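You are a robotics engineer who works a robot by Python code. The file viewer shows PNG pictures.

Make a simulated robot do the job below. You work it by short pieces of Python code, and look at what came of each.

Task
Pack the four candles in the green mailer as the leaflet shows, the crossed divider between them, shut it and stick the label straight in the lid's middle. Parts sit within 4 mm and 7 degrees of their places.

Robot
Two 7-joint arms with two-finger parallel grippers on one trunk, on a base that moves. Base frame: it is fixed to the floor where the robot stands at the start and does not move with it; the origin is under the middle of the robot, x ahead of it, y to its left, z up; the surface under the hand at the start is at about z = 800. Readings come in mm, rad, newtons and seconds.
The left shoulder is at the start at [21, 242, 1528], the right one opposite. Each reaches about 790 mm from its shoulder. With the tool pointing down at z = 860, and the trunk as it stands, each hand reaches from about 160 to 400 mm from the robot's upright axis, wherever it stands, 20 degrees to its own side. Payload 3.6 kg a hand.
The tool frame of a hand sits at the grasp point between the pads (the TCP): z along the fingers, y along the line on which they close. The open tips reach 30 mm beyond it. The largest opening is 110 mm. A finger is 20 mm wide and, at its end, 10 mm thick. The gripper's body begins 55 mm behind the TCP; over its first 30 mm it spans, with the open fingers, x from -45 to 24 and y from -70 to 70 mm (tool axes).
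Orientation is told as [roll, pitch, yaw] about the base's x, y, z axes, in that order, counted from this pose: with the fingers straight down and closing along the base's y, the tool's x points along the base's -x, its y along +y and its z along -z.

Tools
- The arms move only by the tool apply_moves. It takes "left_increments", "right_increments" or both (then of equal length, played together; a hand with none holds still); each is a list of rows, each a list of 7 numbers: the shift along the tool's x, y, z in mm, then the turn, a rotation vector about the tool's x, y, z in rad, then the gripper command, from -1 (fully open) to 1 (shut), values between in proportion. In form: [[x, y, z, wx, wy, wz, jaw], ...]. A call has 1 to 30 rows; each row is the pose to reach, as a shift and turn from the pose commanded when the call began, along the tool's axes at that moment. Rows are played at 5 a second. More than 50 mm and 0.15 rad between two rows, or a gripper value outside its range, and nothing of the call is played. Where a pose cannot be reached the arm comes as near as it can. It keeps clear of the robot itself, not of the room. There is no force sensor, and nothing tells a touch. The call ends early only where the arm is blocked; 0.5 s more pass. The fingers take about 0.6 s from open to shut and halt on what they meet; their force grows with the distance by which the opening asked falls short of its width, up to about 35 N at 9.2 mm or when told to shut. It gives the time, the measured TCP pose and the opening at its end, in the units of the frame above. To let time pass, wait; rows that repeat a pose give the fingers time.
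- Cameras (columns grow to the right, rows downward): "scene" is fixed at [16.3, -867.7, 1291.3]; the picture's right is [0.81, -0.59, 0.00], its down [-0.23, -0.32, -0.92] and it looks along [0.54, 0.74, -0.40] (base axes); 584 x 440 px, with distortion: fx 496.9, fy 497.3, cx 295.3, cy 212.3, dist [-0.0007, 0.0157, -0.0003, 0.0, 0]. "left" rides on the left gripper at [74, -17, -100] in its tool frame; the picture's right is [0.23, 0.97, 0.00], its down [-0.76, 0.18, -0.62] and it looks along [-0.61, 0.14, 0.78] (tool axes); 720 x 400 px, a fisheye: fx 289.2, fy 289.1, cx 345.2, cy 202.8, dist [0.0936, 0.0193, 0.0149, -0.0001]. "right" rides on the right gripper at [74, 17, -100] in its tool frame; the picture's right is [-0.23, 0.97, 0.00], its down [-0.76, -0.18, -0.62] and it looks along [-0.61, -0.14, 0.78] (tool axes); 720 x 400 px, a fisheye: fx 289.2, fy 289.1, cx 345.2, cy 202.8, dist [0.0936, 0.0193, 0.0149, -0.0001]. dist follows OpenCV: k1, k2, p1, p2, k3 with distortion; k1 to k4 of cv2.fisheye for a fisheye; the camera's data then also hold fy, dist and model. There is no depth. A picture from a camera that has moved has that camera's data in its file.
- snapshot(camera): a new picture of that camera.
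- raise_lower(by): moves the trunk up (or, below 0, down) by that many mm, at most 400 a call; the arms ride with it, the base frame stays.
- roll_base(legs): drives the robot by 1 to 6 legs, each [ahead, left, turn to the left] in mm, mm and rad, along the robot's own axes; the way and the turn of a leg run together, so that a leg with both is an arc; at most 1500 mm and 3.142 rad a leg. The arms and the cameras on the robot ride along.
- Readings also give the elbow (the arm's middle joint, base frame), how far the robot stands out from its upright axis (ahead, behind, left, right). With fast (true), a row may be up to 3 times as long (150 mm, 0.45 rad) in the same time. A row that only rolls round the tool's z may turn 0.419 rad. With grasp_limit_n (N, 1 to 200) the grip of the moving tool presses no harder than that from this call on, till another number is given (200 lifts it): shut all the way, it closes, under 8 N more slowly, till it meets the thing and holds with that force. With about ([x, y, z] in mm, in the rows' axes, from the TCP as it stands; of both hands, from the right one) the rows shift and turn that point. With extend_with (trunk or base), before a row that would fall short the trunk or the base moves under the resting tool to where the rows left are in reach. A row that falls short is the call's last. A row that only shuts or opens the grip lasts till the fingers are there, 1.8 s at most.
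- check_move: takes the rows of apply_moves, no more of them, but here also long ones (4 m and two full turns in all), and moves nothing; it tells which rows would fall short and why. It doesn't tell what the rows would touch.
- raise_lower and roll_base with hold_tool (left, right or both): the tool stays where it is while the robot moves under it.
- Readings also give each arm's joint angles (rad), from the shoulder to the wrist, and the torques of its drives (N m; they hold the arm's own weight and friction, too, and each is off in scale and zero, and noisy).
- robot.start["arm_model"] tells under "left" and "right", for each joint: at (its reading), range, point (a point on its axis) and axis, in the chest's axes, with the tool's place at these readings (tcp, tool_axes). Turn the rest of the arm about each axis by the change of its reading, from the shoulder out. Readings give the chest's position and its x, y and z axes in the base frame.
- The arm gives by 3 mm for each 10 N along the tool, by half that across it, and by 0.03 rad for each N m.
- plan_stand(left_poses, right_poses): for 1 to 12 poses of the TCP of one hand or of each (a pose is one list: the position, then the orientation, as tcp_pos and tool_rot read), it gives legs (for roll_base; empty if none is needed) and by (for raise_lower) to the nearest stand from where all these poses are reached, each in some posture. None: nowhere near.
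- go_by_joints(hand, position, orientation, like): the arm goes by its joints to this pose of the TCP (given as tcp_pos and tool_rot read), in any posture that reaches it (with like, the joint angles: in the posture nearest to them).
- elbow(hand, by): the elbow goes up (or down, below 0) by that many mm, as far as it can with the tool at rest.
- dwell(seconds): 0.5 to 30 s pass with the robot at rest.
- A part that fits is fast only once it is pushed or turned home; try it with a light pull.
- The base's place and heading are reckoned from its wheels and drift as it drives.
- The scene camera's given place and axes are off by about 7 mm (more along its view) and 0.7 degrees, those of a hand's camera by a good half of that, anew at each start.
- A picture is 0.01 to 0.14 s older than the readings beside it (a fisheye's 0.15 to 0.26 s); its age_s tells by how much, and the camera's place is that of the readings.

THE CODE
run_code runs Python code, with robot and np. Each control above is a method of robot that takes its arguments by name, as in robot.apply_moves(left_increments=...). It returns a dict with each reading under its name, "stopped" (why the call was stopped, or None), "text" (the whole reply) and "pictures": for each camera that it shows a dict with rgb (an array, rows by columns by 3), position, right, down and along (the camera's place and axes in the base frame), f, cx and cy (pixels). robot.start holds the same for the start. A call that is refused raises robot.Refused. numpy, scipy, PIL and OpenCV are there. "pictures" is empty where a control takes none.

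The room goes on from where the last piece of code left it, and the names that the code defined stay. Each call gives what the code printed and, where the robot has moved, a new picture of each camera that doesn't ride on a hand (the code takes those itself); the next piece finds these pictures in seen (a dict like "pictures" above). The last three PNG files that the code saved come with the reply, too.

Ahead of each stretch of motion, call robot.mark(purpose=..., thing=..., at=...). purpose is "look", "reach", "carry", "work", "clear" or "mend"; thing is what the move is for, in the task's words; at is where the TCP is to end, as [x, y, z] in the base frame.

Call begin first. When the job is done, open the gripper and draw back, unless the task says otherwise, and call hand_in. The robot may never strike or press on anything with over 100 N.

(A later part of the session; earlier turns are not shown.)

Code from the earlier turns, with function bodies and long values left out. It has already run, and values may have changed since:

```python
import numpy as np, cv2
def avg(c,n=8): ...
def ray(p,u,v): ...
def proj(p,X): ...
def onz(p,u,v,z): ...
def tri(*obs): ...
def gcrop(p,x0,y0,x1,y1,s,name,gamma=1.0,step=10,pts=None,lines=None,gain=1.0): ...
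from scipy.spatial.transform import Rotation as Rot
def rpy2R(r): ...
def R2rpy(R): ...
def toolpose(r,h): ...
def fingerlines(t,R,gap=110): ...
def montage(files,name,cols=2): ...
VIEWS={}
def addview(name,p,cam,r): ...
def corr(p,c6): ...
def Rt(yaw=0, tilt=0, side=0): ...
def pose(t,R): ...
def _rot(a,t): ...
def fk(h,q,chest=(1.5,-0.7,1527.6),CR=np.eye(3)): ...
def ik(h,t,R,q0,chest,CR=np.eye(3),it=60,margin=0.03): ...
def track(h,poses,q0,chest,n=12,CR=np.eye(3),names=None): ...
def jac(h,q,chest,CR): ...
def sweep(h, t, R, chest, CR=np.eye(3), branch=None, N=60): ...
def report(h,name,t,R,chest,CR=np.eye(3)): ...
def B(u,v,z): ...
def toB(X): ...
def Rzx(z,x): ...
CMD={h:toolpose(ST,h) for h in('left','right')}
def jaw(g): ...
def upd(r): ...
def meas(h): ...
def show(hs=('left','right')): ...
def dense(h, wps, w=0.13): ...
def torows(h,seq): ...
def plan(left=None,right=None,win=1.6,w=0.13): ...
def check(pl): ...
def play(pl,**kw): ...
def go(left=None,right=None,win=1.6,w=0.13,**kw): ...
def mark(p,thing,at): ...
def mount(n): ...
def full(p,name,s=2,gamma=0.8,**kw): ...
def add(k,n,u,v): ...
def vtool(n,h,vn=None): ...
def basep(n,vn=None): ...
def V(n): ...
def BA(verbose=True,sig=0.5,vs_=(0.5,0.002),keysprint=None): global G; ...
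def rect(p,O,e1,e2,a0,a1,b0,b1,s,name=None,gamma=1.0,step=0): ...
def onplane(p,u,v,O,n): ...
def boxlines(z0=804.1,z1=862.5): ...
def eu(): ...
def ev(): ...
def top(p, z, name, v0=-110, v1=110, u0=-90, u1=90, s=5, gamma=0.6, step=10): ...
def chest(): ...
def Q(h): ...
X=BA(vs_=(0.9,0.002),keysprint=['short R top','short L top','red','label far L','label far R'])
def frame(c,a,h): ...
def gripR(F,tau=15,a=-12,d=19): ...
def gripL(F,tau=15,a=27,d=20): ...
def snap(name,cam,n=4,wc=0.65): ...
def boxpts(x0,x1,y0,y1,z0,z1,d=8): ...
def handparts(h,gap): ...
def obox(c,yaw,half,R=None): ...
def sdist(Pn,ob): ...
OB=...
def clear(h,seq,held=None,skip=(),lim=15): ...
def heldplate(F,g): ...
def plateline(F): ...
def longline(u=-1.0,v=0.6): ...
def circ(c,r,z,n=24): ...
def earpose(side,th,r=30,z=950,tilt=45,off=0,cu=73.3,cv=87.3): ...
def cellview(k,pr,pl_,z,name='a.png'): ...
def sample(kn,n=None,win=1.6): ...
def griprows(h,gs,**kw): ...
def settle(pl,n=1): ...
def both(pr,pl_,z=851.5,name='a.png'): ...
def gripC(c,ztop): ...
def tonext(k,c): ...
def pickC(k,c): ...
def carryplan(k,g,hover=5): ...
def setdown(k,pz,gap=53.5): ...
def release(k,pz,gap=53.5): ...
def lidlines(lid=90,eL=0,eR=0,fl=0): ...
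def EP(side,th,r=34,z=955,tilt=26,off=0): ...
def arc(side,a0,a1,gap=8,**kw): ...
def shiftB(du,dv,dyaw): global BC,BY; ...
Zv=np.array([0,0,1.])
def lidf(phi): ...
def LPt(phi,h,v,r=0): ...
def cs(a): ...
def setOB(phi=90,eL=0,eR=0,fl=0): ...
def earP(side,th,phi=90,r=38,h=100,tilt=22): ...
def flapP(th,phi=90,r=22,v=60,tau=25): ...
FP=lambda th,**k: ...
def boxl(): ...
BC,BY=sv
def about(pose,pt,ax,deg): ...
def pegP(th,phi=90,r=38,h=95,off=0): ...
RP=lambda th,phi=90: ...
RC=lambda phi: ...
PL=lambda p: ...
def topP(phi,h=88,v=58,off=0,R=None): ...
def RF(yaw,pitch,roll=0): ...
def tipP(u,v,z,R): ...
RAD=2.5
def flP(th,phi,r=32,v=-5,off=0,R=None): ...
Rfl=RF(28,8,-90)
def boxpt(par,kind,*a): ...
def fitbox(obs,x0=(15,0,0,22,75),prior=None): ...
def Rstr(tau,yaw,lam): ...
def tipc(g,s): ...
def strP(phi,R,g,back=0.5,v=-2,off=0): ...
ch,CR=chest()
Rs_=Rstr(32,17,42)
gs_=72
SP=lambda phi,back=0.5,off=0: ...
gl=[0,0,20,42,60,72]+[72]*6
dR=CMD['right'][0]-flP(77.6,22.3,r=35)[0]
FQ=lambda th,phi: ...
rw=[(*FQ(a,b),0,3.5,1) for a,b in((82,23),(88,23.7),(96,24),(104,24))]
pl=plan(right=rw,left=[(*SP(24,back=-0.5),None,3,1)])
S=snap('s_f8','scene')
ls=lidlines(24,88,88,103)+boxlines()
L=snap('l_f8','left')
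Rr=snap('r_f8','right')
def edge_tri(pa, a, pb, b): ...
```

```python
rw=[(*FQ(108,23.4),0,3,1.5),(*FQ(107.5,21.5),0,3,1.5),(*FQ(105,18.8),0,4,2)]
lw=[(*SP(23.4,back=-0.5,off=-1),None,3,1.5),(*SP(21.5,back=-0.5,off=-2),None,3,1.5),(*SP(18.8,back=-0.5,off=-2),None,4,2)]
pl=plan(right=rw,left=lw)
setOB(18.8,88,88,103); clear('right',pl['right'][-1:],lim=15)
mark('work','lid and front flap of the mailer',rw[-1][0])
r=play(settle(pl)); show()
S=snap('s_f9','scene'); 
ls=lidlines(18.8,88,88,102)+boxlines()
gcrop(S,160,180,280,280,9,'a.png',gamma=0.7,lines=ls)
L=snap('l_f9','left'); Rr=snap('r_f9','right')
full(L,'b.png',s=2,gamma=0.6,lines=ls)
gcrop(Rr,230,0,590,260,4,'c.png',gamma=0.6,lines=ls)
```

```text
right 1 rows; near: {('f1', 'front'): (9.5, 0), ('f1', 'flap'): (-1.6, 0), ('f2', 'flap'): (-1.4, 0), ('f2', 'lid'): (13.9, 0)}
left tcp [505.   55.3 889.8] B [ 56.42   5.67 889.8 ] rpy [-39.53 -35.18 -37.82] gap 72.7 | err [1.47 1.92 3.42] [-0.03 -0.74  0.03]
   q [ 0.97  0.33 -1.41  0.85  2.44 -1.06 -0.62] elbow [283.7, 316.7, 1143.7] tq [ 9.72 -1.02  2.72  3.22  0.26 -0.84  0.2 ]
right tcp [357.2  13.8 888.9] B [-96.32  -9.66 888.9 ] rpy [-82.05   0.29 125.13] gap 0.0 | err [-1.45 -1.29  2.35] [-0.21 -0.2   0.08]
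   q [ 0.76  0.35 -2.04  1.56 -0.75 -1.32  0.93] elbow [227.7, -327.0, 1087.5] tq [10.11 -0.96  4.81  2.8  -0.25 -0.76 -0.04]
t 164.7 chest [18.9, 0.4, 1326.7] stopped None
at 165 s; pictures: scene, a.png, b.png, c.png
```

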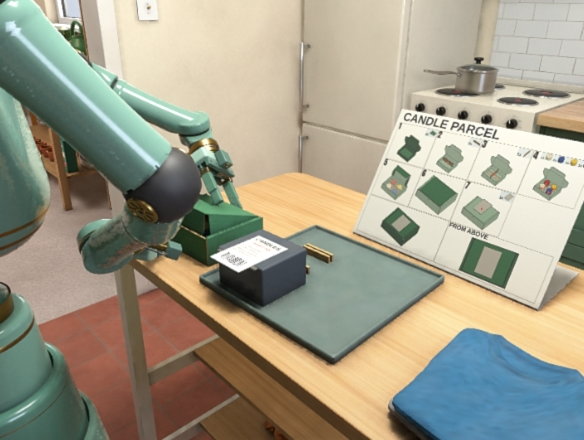

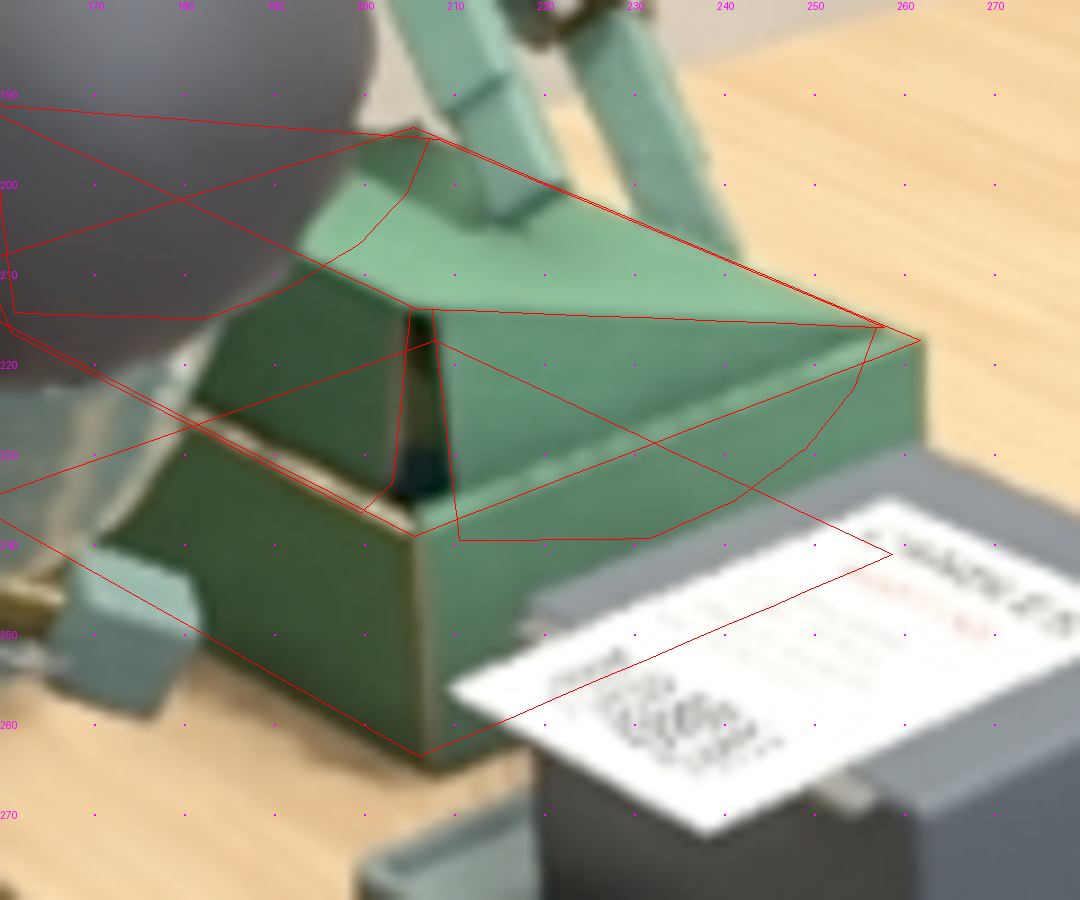

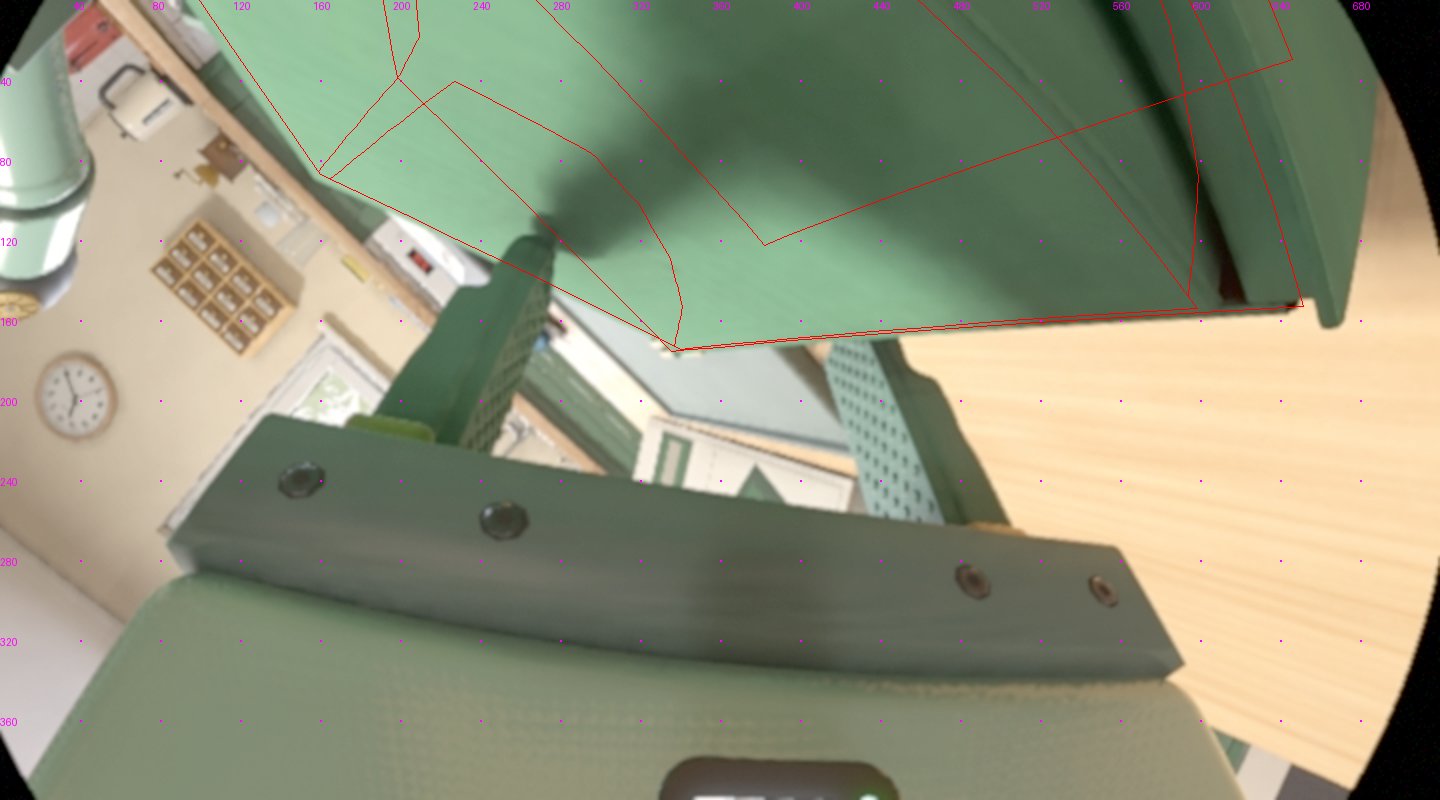

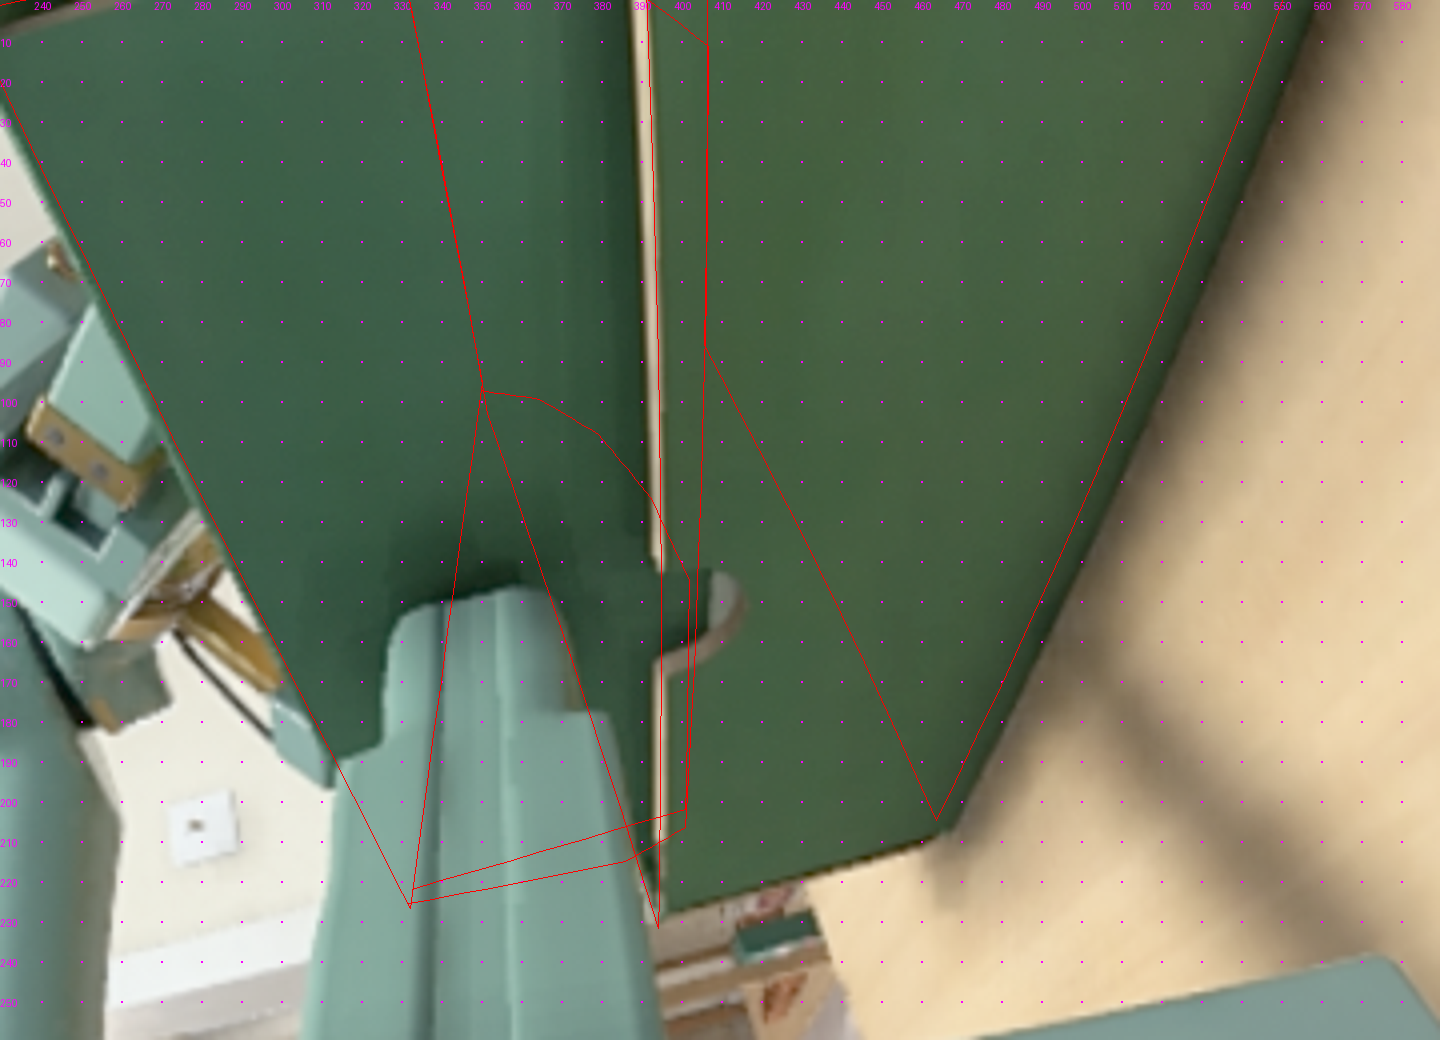

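```python
print(X)
R1=V('r_f1'); R3=V('r_f3'); R2=V('r_f2')
gcrop(R3,0,200,170,300,10,'a.png',gamma=0.7,step=5)
gcrop(V('s_f3'),200,222,312,310,12,'b.png',gamma=1.3,step=5)
gcrop(R1,0,0,260,150,6,'c.png',gamma=1.2)
```

```text
{'box FR top': array([370.6 , -57.9 , 862.33]), 'box FL top': array([346.21, 137.78, 861.48]), 'box BR top': array([518.03, -41.05, 862.24]), 'box BL floor': array([492.65, 148.27, 803.83]), 'lid top L': array([ 494.24,  144.88, 1003.62]), 'yellow': array([ 458.67, -362.83,  848.98]), 'white': array([ 555.41, -330.11,  849.54]), 'label far R': array([ 479.36, -226.24,  882.8 ]), 'label far L': array([ 465.66, -150.54,  883.46]), 'short R top': array([ 535.41, -242.03,  854.85]), 'short L top': array([ 514.27, -121.67,  854.27]), 'long R top': array([ 607.38, -247.86,  854.93]), 'long L top': array([580.95, -91.53, 853.91]), 'long R bot': array([ 606.52, -247.86,  808.  ]), 'blue': array([ 668.81, -338.52,  849.16]), 'red': array([ 666.9 , -243.08,  847.92]), 'tray BR': array([ 733.22, -377.97,  813.62]), 'earR tip': array([521.89, -81.37, 980.13]), 'lid top R': array([ 516.06,  -28.33, 1004.83]), 'label near L': array([ 352.51, -170.41,  882.2 ]), 'label near R': array([ 365.25, -245.15,  881.23]), 'box FR bot': array([370.16, -58.83, 801.67]), 'box BR bot': array([517.3 , -41.22, 801.06]), 'box BR floor': array([512.61, -32.32, 803.41]), 'box FL bot': array([347.86, 139.12, 800.5 ]), 'box BL top': array([492.98, 156.4 , 862.45])}
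at 165 s; pictures: a.png, b.png, c.png
```

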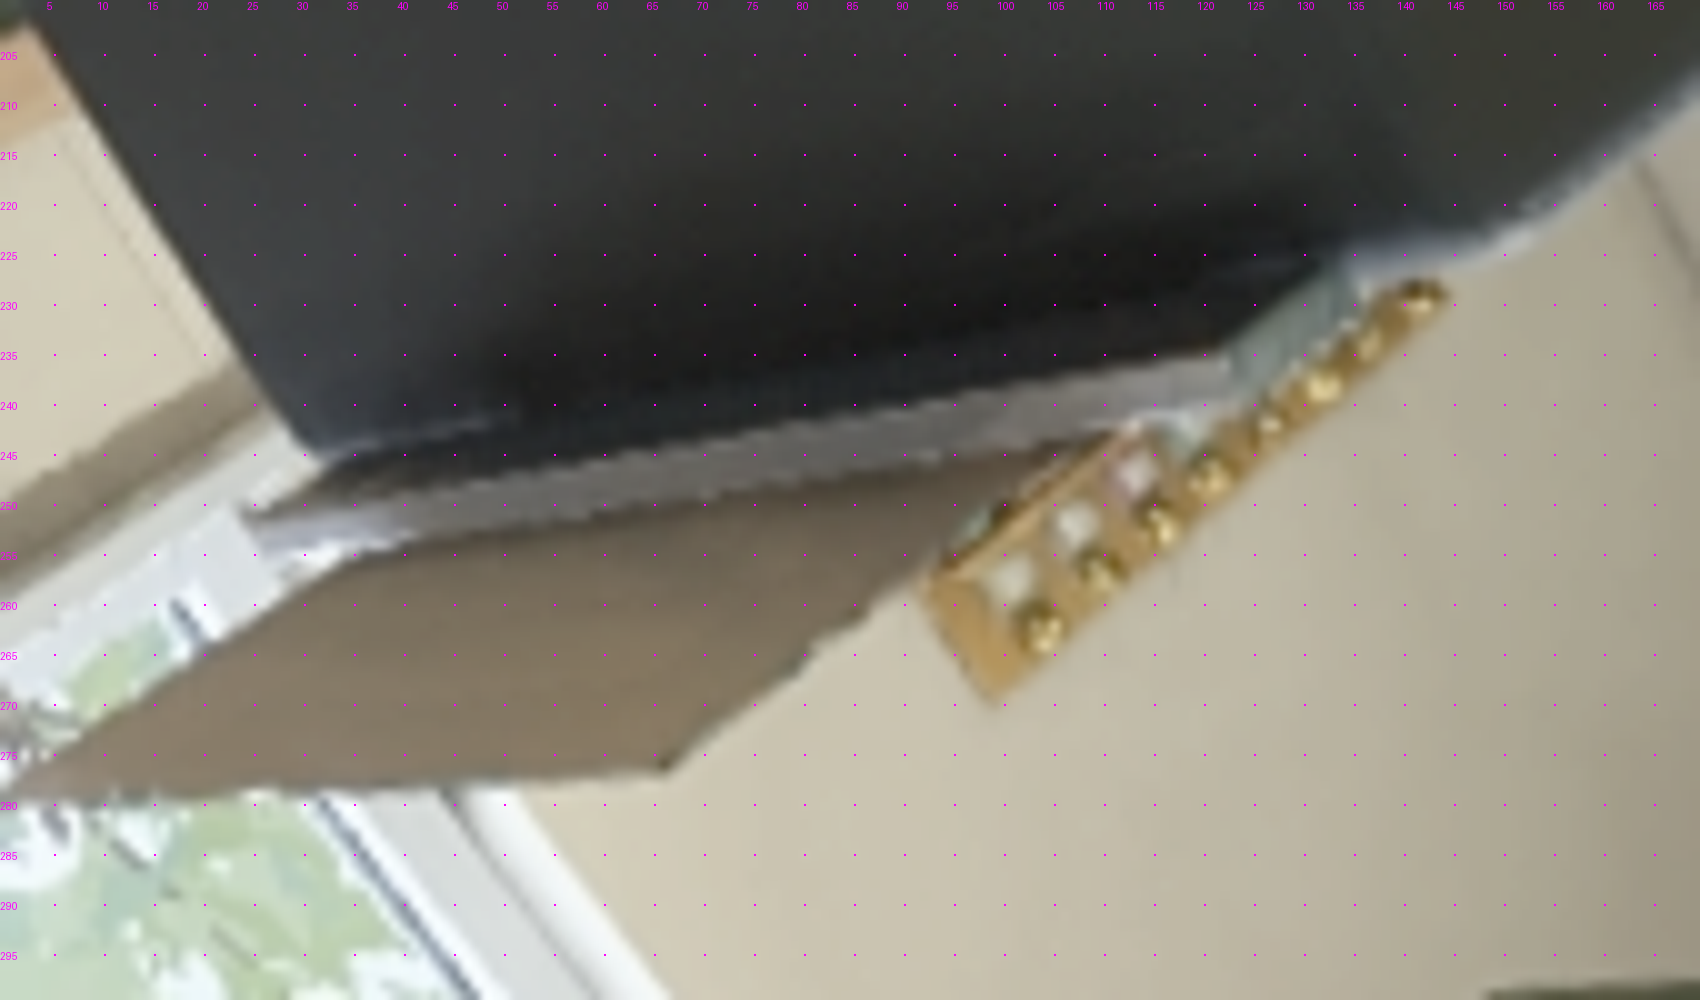

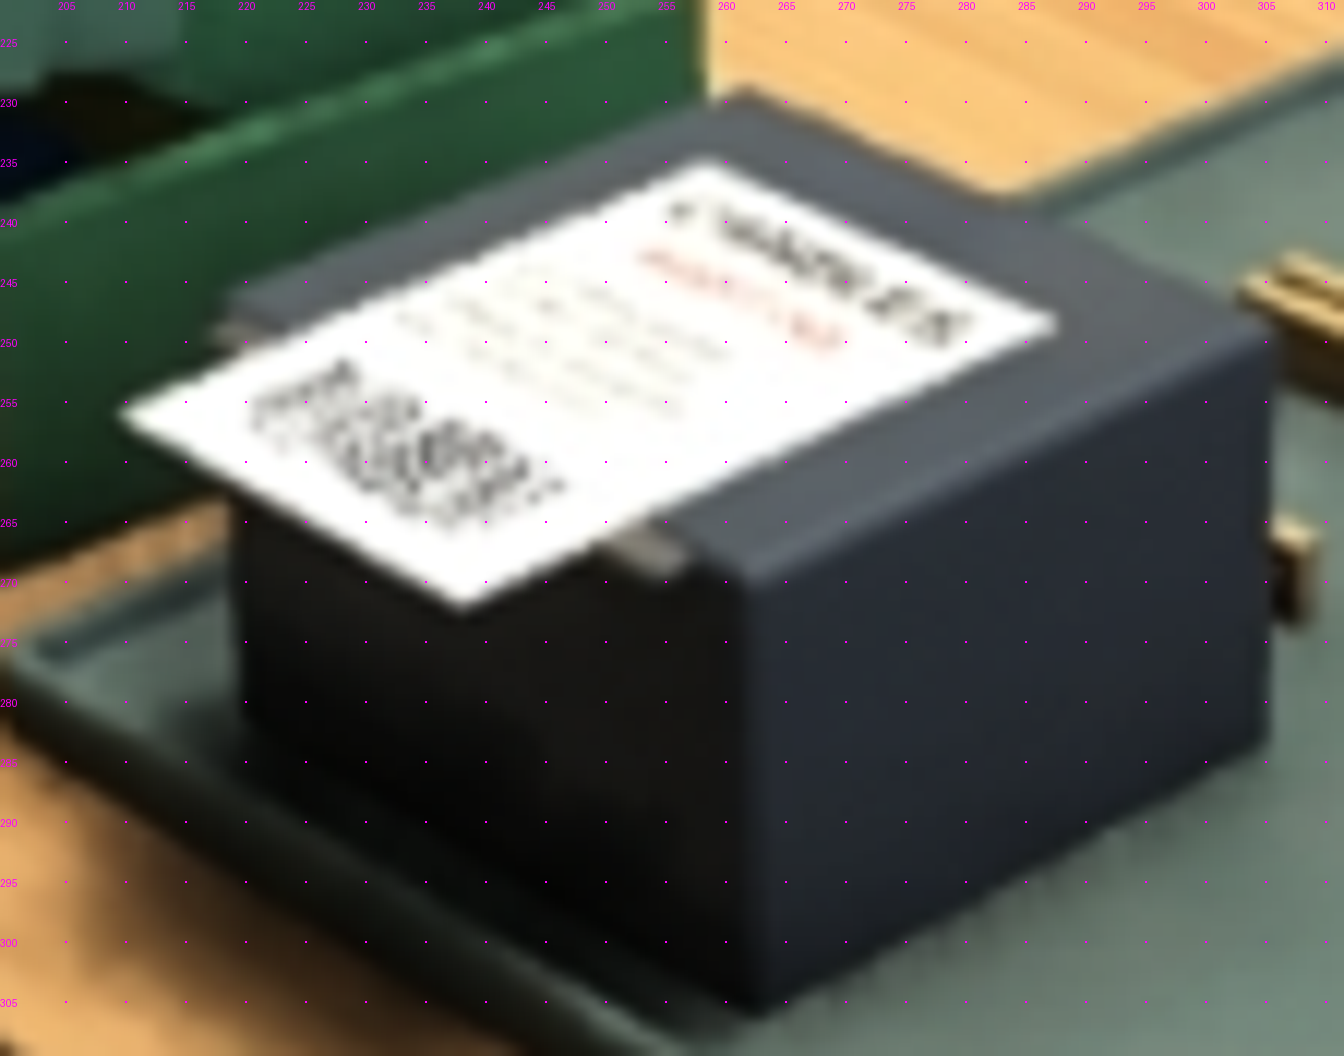

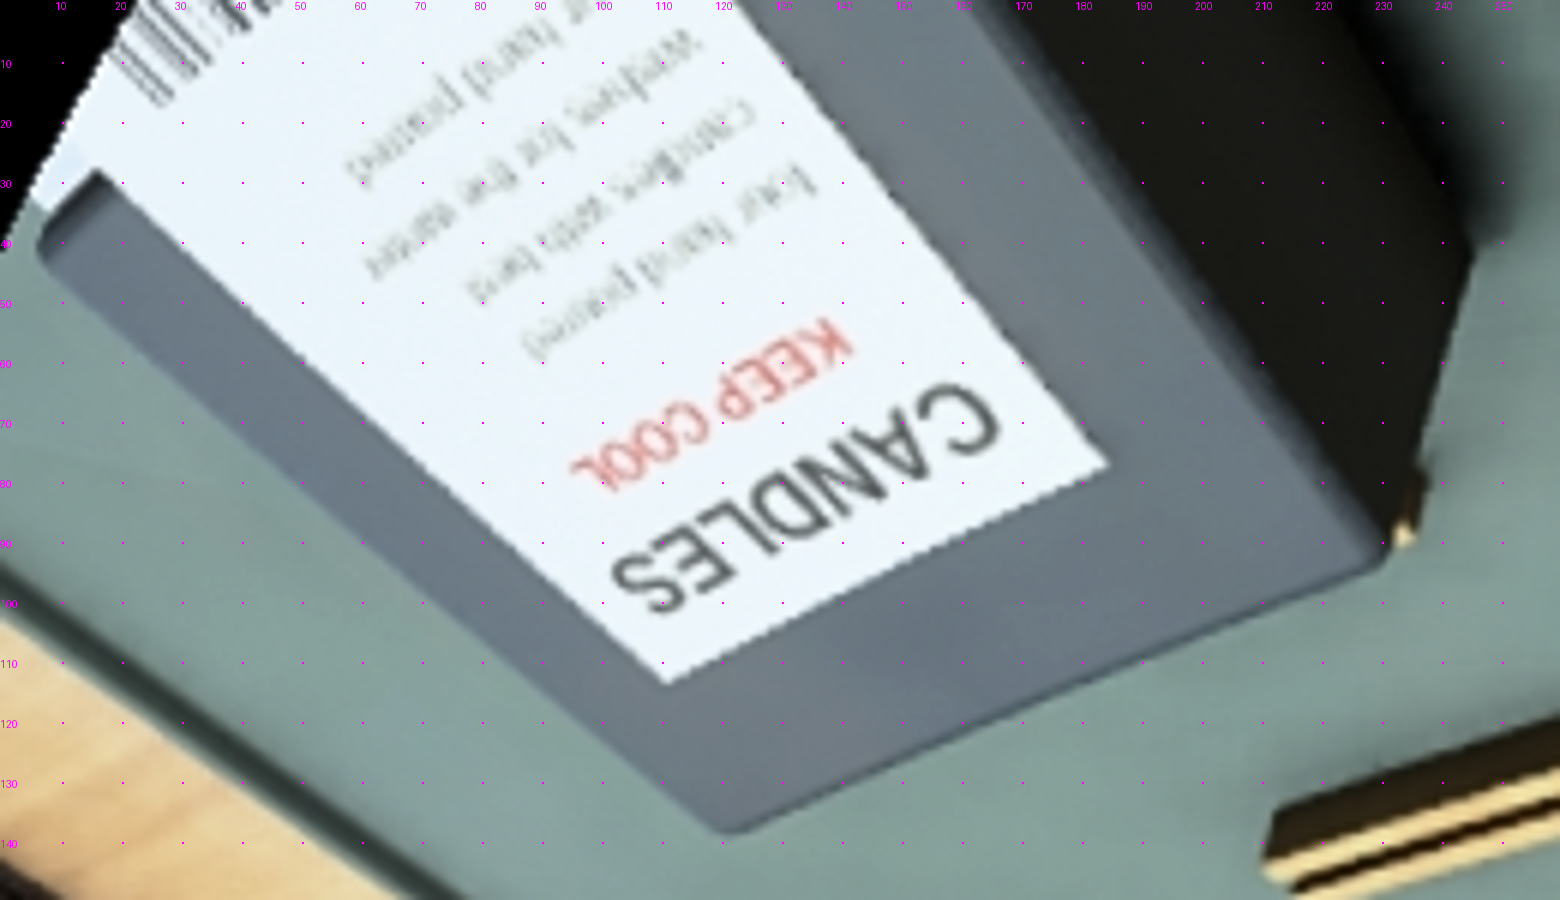

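```python
S3=V('s_f3')
T={}
T['nL']=tri((S3,209.3,255.9),(R3,66.3,277)); T['nR']=tri((S3,238,272.5),(R3,-1.5,279.8))
T['fL']=tri((S3,257.8,234.5),(R1,184.8,76.8)); T['fR']=tri((S3,288.2,248.3),(R1,110.6,113.8))
T['barL']=tri((S3,217.3,249.6),(R3,122.7,238)); T['barR']=tri((S3,254.7,269),(R3,24.8,253))
T['dFR']=tri((S3,262,268.5),(R1,6,42)); T['dBL']=tri((S3,261.5,229),(R1,229,94)); T['dBR']=tri((S3,306,249),(R1,120.5,139))
c,s=cs(9.7); lu=np.array([c,s,0]); lv=np.array([-s,c,0]); O=np.array([359.,-208,0])
for k,(p,e) in T.items(): print(k,p,e,'lab frame',np.round([(p-O)@lu,(p-O)@lv],1))
for k in('label near L','label near R','label far L','label far R'): print(k,X[k],np.round([(X[k]-O)@lu,(X[k]-O)@lv],1))
print([k for k in VIEWS])
```

```text
nL [ 352.5 -170.   882.1] [0.2, 0.2] lab frame [-0.  38.6]
nR [ 366.1 -244.7  881.2] [0.9, 0.9] lab frame [  0.8 -37.4]
fL [ 464.7 -149.3  884.1] [0.0, 0.0] lab frame [114.1  40.1]
fR [ 479.5 -226.5  882.9] [0.4, 0.4] lab frame [115.7 -38.5]
barL [ 375.4 -156.   881.4] [0.3, 0.3] lab frame [24.9 48.5]
barR [ 392.7 -253.2  881. ] [0.8, 0.8] lab frame [ 25.6 -50.2]
dFR [ 403.2 -258.2  881.4] [0.7, 0.7] lab frame [ 35.1 -56.9]
dBL [ 487.7 -126.8  881.1] [0.5, 0.5] lab frame [140.5  58.4]
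dBR [ 508.4 -241.7  879.8] [0.2, 0.2] lab frame [141.6 -58.4]
label near L [ 352.51 -170.41  882.2 ] [-0.1 38.1]
label near R [ 365.25 -245.15  881.23] [ -0.1 -37.7]
label far L [ 465.66 -150.54  883.46] [114.8  38.7]
label far R [ 479.36 -226.24  882.8 ] [115.6 -38.3]
['S0', 'L0', 'R0', 'R1', 'L1', 'R2', 'L2', 'S2', 'R3', 'S3', 'R4', 'R5', 'L5', 'S5', 'R6', 'L6', 'R7', 'L7', 'R8', 'R9', 'R10', 'L10', 'R11', 'L11', 'R12', 'R13', 'L13', 'R14', 'L14', 'R15', 'L15', 'R16', 'L16', 'R17', 'L17', 'R18', 'R19', 'L19', 'R20', 'L20', 'R21', 'L21', 'R22', 'L22', 'R23', 'L23', 'R24', 'L24', 'R25', 'R26', 'L26', 'R27', 'L27', 'R28', 'R29', 'L29', 'R30', 'L30', 'R31', 'R32', 'L32', 'R33', 'L33', 'R34', 'L34', 'L35', 'R35', 'L36', 'R36', 'S36', 'L37', 'R37', 'L38', 'R38', 'R39', 'L39', 'R40', 'L40', 'S40', 'L41', 'S41', 'R41', 'L42', 'S42', 'L43', 'S43', 'R43', 's141', 'l141', 'r141', 's_f1', 'l_f1', 'r_f1', 's_f2', 'l_f2', 'r_f2', 's_f3', 'l_f3', 'r_f3', 's_f4', 'l_f4', 'r_f4', 's_f5', 'l_f5', 'r_f5', 's_f6', 'l_f6', 'r_f6', 's_f7', 'l_f7', 'r_f7', 's_f8', 'l_f8', 'r_f8', 's_f9', 'l_f9', 'r_f9']
at 165 s; pictures: none, as the robot has not moved
```

```python
LO=np.array([359.1,-207.9,882.3]); LY=9.75
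c,s=cs(LY); lu=np.array([c,s,0]); lv=np.array([-s,c,0])
PSI=15
def Rlab(yaw,pitch=0,psi=None):
    psi=PSI if psi is None else psi
    c,s=cs(yaw+psi); R=Rzx(np.array([c,s,0]),np.array([s,-c,0]))
    c,s=cs(yaw); return Rot.from_rotvec(np.array([-s,c,0])*np.radians(pitch)).as_matrix()@R
Rg=Rlab(LY); print(Rg)
DEP=15.5
Tg=LO+DEP*lu-30*Rg[:,2]
OB['label']=obox(LO+57.5*lu,LY,(57.5,38.3,0.4)); OB['disp']=obox(LO+88*lu-37*Zv,LY,(53.5,58.5,36.5)); OB['bar']=obox(LO+30*lu-2*Zv,LY,(5,50,1.5))
tr,Rr_=CMD['right']
rw=[(tr-22*Rr_[:,2],None,0,9,1),(*tipP(-112,-70,886,Rfl),0,30,1),(*tipP(-152,-170,883,RF(20,3,-90)),22,36,1),(Tg-36*Rg[:,2],Rg,22,24,1)]
_,_,cr_,cf_,h0=strP(18.8,Rs_,gs_,back=-0.5,v=-3,off=-2); print(cr_,cf_,h0)
def frontP(phi,g,off):
    H,d,n=lidf(phi); Wf=tipc(g,-1)@Rs_.T; cf=Wf[np.argmax(Wf@n)]
    return LPt(phi,h0,cf_[1],-(1.6+off+RAD))-cf,Rs_
print(frontP(18.8,72,-2)[0],CMD['left'][0])
lw=[(None,None,None,3,2),(*frontP(17,80,-2),80,3,1.5)]+[(*frontP(p,80,-2),80,3.5,1) for p in(12,6,0)]
pl=plan(right=rw,left=lw); check(pl)
setOB(18.8,88,88,100); clear('right',pl['right'][2:],lim=25)
setOB(0,88,88,90); clear('left',pl['left'][-1:],lim=20,skip=('candles','short','long','earL0','earL1','earL2'))
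for (t,R,g),(t2,R2,g2) in zip(pl['right'],pl['left']): print(toB(t+30*R[:,2]),round(g),toB(t2),round(g2))
# later poses: grasp, lift, place
def labP(u,v,zlow,pitch,yaw=0):
    # label's far edge centre at box (u,v), height zlow; near end raised by pitch
    R=Rlab(BY+yaw,pitch); c,s=cs(BY+yaw); cp,sp=cs(pitch); a=np.array([c*cp,s*cp,-sp])
    return B(u,v,zlow)-(115-DEP)*a-30*R[:,2],R
seq=[(Tg,Rg),(Tg+35*Zv,Rg),labP(59,-100,910,4),labP(59,0,895,7),labP(59,0,864.5,7)]
seq.append((seq[-1][0]-40*seq[-1][1][:,2],seq[-1][1]))
check({'right':pl['right'][::2]+[(*p,10) for p in seq]})
track('right',[rw[-1][:2]]+seq,Q('right'),ch,CR=CR)
```

```text
[[ 0.42  0.    0.91]
 [-0.91  0.    0.42]
 [ 0.   -1.    0.  ]]
[ 75.5   -3.   845.19] [ 15.49 -21.35 884.4 ] 61.78655608749824
[503.53  53.38 886.38] [503.53  53.38 886.38]
13 rows: every row is in reach
right 11 rows; near: {('f1', 'front'): (13.2, 0), ('f1', 'flap'): (12.8, 0), ('f2', 'front'): (22.3, 0), ('f2', 'flap'): (13.0, 0), ('f2', 'lid'): (20.6, 0), ('f1', 'label'): (19.3, 7), ('f2', 'label'): (19.2, 7)}
left 1 rows; near: {('f1', 'table'): (12.4, 0), ('f1', 'back'): (0.5, 0), ('f1', 'lid'): (13.6, 0), ('f2', 'lid'): (-0.4, 0), ('body', 'back'): (5.5, 0), ('body', 'wallL'): (18.1, 0), ('body', 'lid'): (5.9, 0), ('cam', 'wallL'): (18.0, 0)}
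[-70.03   2.9  882.73] 0 [ 54.64   4.04 886.38] 72
[-76.23   0.   883.69] 0 [ 54.64   4.04 886.38] 72
[-83.8   -4.53 884.8 ] 0 [ 54.75   4.08 886.22] 72
[-92.41 -19.09 885.5 ] 0 [ 55.4    4.33 885.22] 72
[-102.11  -43.86  885.77] 0 [ 56.44   4.75 883.33] 80
[-112.52  -71.01  885.73] 0 [ 56.67   4.99 880.99] 80
[-124.39 -101.05  885.07] 7 [ 56.05   5.03 878.34] 80
[-136.91 -132.39  884.13] 14 [ 55.39   5.03 875.61] 80
[-147.68 -162.55  883.29] 22 [ 54.86   5.03 872.85] 80
[-151.93 -188.39  882.81] 22 [ 54.44   5.03 870.07] 80
[-152.   -211.47  882.57] 22 [ 54.16   5.03 867.27] 80
[-152.04 -230.62  882.37] 22 [ 53.98   5.03 865.21] 80
[-152.07 -237.61  882.3 ] 22 [ 53.91   5.03 864.46] 80
13 rows: every row is in reach
0 [ 314.44 -232.91  882.3 ] q [ 0.62  0.86 -2.06  1.6  -1.08 -1.63  1.45] err 0.0 elbow [ 146. -462. 1130.]
1 [ 347.13 -217.83  882.3 ] q [ 0.67  0.81 -2.05  1.56 -1.05 -1.56  1.43] err 0.0 elbow [ 162. -450. 1128.]
2 [ 347.13 -217.83  917.3 ] q [ 0.74  0.89 -2.07  1.73 -1.04 -1.53  1.34] err 0.0 elbow [ 163. -469. 1150.]
3 [400.9  -78.13 918.96] q [ 0.79  0.56 -1.97  1.67 -0.75 -1.41  1.03] err 0.0 elbow [ 217. -384. 1112.]
4 [384.26  20.48 910.66] q [ 0.72  0.3  -1.91  1.56 -0.6  -1.43  0.88] err 0.0 elbow [ 220. -309. 1080.]
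5 [384.26  20.48 880.16] q [ 0.69  0.26 -1.93  1.42 -0.66 -1.41  0.97] err 0.0 elbow [ 212. -295. 1071.]
6 [348.27   3.65 884.87] q [ 0.64  0.33 -1.95  1.54 -0.68 -1.49  0.95] err 0.0 elbow [ 198. -317. 1067.]
at 165 s; pictures: scene
```

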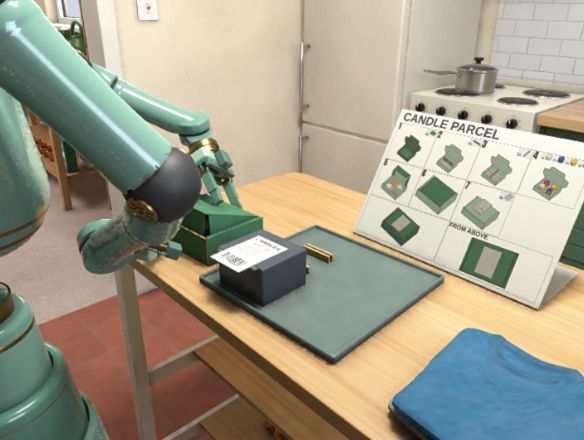

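```python
def frontP(phi,tau,off,g=72):
    R=Rstr(tau,17,42); H,d,n=lidf(phi); Wf=tipc(g,-1)@R.T; cf=Wf[1] if False else Wf[np.argmax((tipc(g,-1)@Rs_.T)@lidf(18.8)[2])]
    sup=max(Wf@n)-cf@n
    return LPt(phi,h0,cf_[1],-(1.6+off+RAD+sup))-cf,R
print(frontP(18.8,32,-2)[0],CMD['left'][0])
lw=[(None,None,None,3,2)]+[(*frontP(p,tau,-2),72,3.5,1.5) for p,tau in((16,27),(11,22),(5.5,17),(0,13))]
pl=plan(right=rw,left=lw); check(pl)
setOB(0,88,88,90); clear('left',pl['left'][-1:],lim=20,skip=('candles','short','long','earL0','earL1','earL2'))
setOB(11,88,88,90); clear('left',[(*frontP(11,22,-2),72)],lim=20,skip=('candles','short','long','earL0','earL1','earL2'))
mark('work','lid of the mailer',lw[-1][0])
r=play(settle(pl)); show()
S=snap('s_g1','scene'); 
ls=lidlines(0,88,88,90)[:1]+boxlines()
gcrop(S,135,150,320,300,6,'a.png',gamma=0.7,lines=ls)
L=snap('l_g1','left'); Rr=snap('r_g1','right')
full(L,'b.png',s=2,gamma=0.6,lines=ls)
full(Rr,'c.png',s=2,gamma=0.6,lines=ls)
```

```text
[503.53  53.38 886.38] [503.53  53.38 886.38]
13 rows: every row is in reach
left 1 rows; near: {('f1', 'back'): (2.9, 0), ('f1', 'lid'): (4.5, 0), ('f2', 'lid'): (-1.2, 0)}
left 1 rows; near: {('f1', 'back'): (1.6, 0), ('f1', 'lid'): (4.7, 0), ('f2', 'lid'): (-1.2, 0)}
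left tcp [496.8  52.2 882.9] B [ 47.81   4.04 882.9 ] rpy [-17.76 -40.51 -51.28] gap 72.0 | err [-0.06  0.91  1.82] [-0.1   0.41 -0.01]
   q [ 1.    0.45 -1.57  1.19  2.   -0.64 -0.52] elbow [279.2, 350.5, 1157.8] tq [11.15 -0.02  4.56  1.94 -0.11  0.07 -0.12]
right tcp [ 314.6 -234.4  884. ] B [-181.17 -246.77  884.  ] rpy [-89.95  -0.23 114.94] gap 21.8 | err [ 0.16 -1.49  1.7 ] [0.19 0.14 0.19]
   q [ 0.61  0.87 -2.05  1.6  -1.09 -1.62  1.45] elbow [145.7, -460.9, 1132.7] tq [ 5.91  4.84  2.48  3.55 -0.57 -0.99 -0.12]
t 168.0 chest [17.8, -0.0, 1326.5] stopped None
at 168 s; pictures: scene, a.png, b.png, c.png
```

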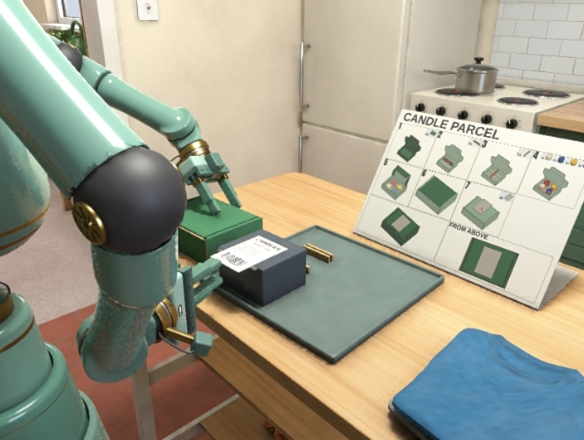

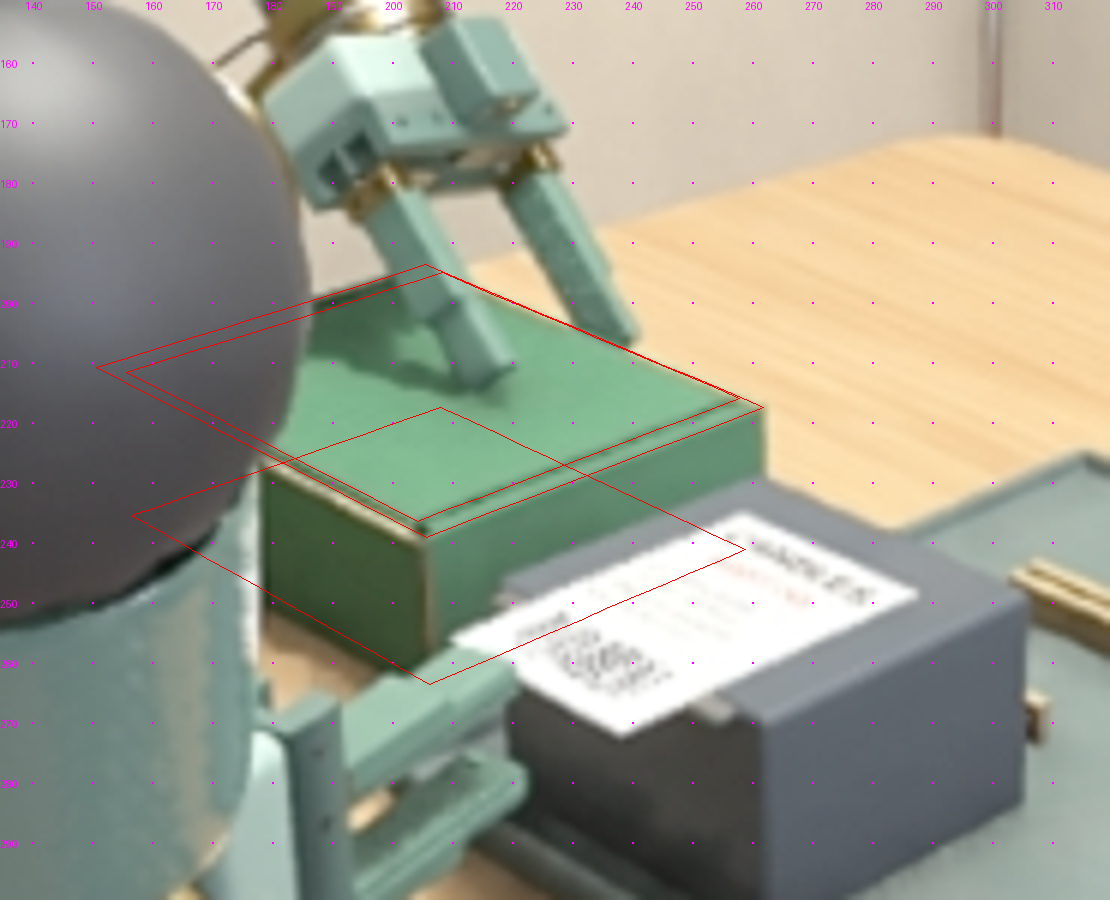

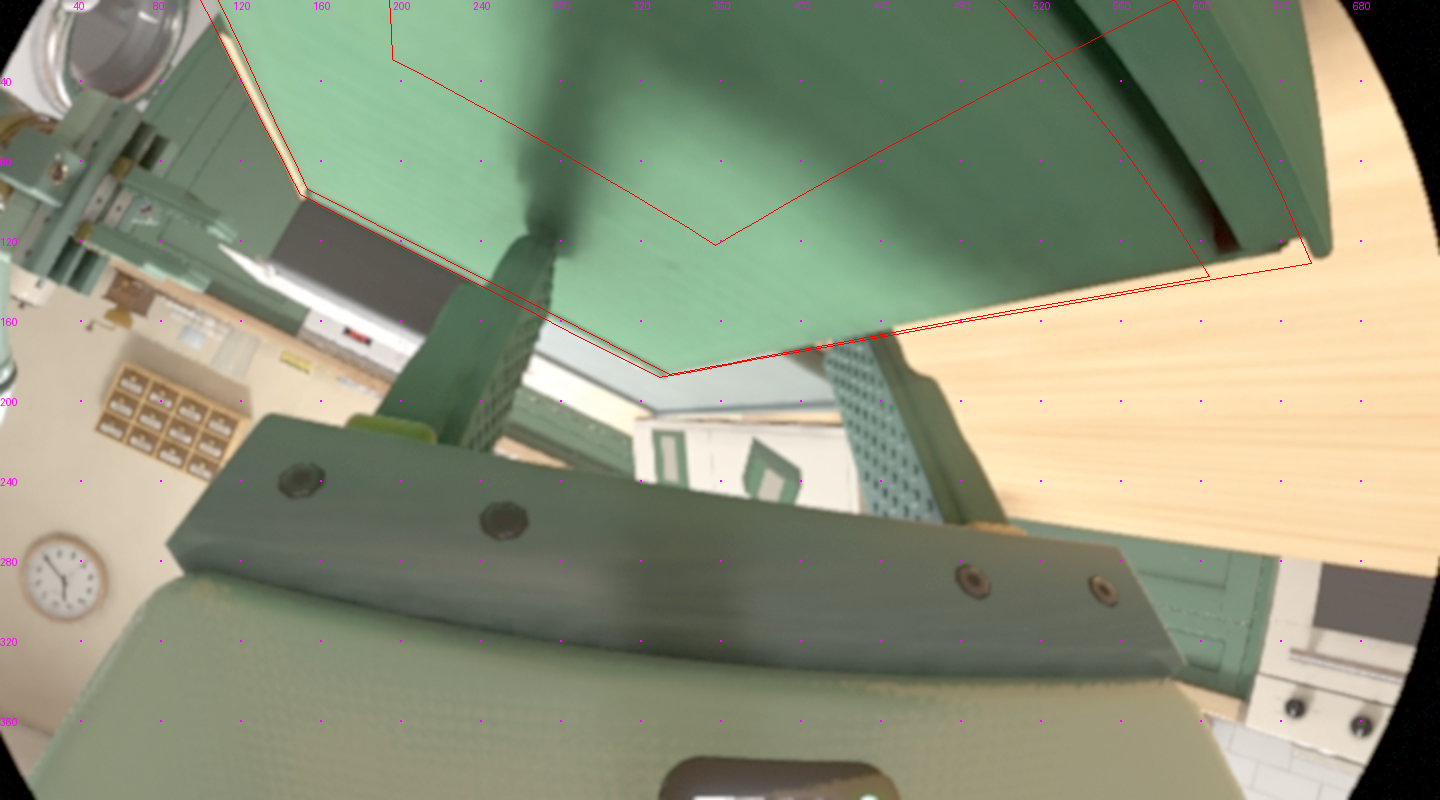

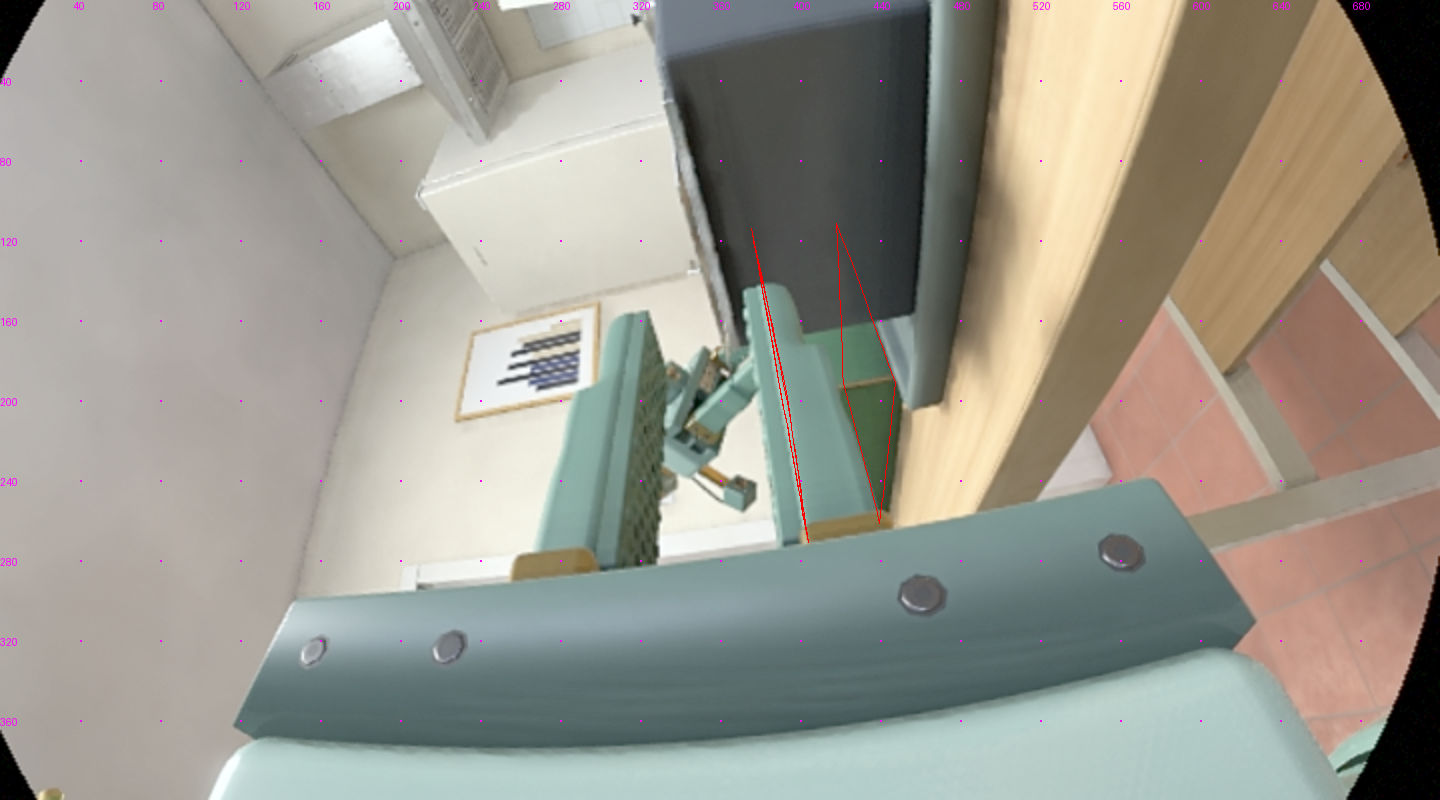

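```python
gcrop(S,170,185,270,270,11,'a.png',gamma=0.8,step=5)
gcrop(L,90,0,200,150,7,'b.png',gamma=0.7,step=5)
LC=lambda O,a,b:[O+38.3*b,O+38.3*b+115*a,O-38.3*b+115*a,O-38.3*b,O+38.3*b]
gcrop(Rr,290,20,410,220,5,'c.png',gamma=0.8,step=10,lines=[LC(LO,lu,lv)])
```

```text
at 168 s; pictures: a.png, b.png, c.png
```

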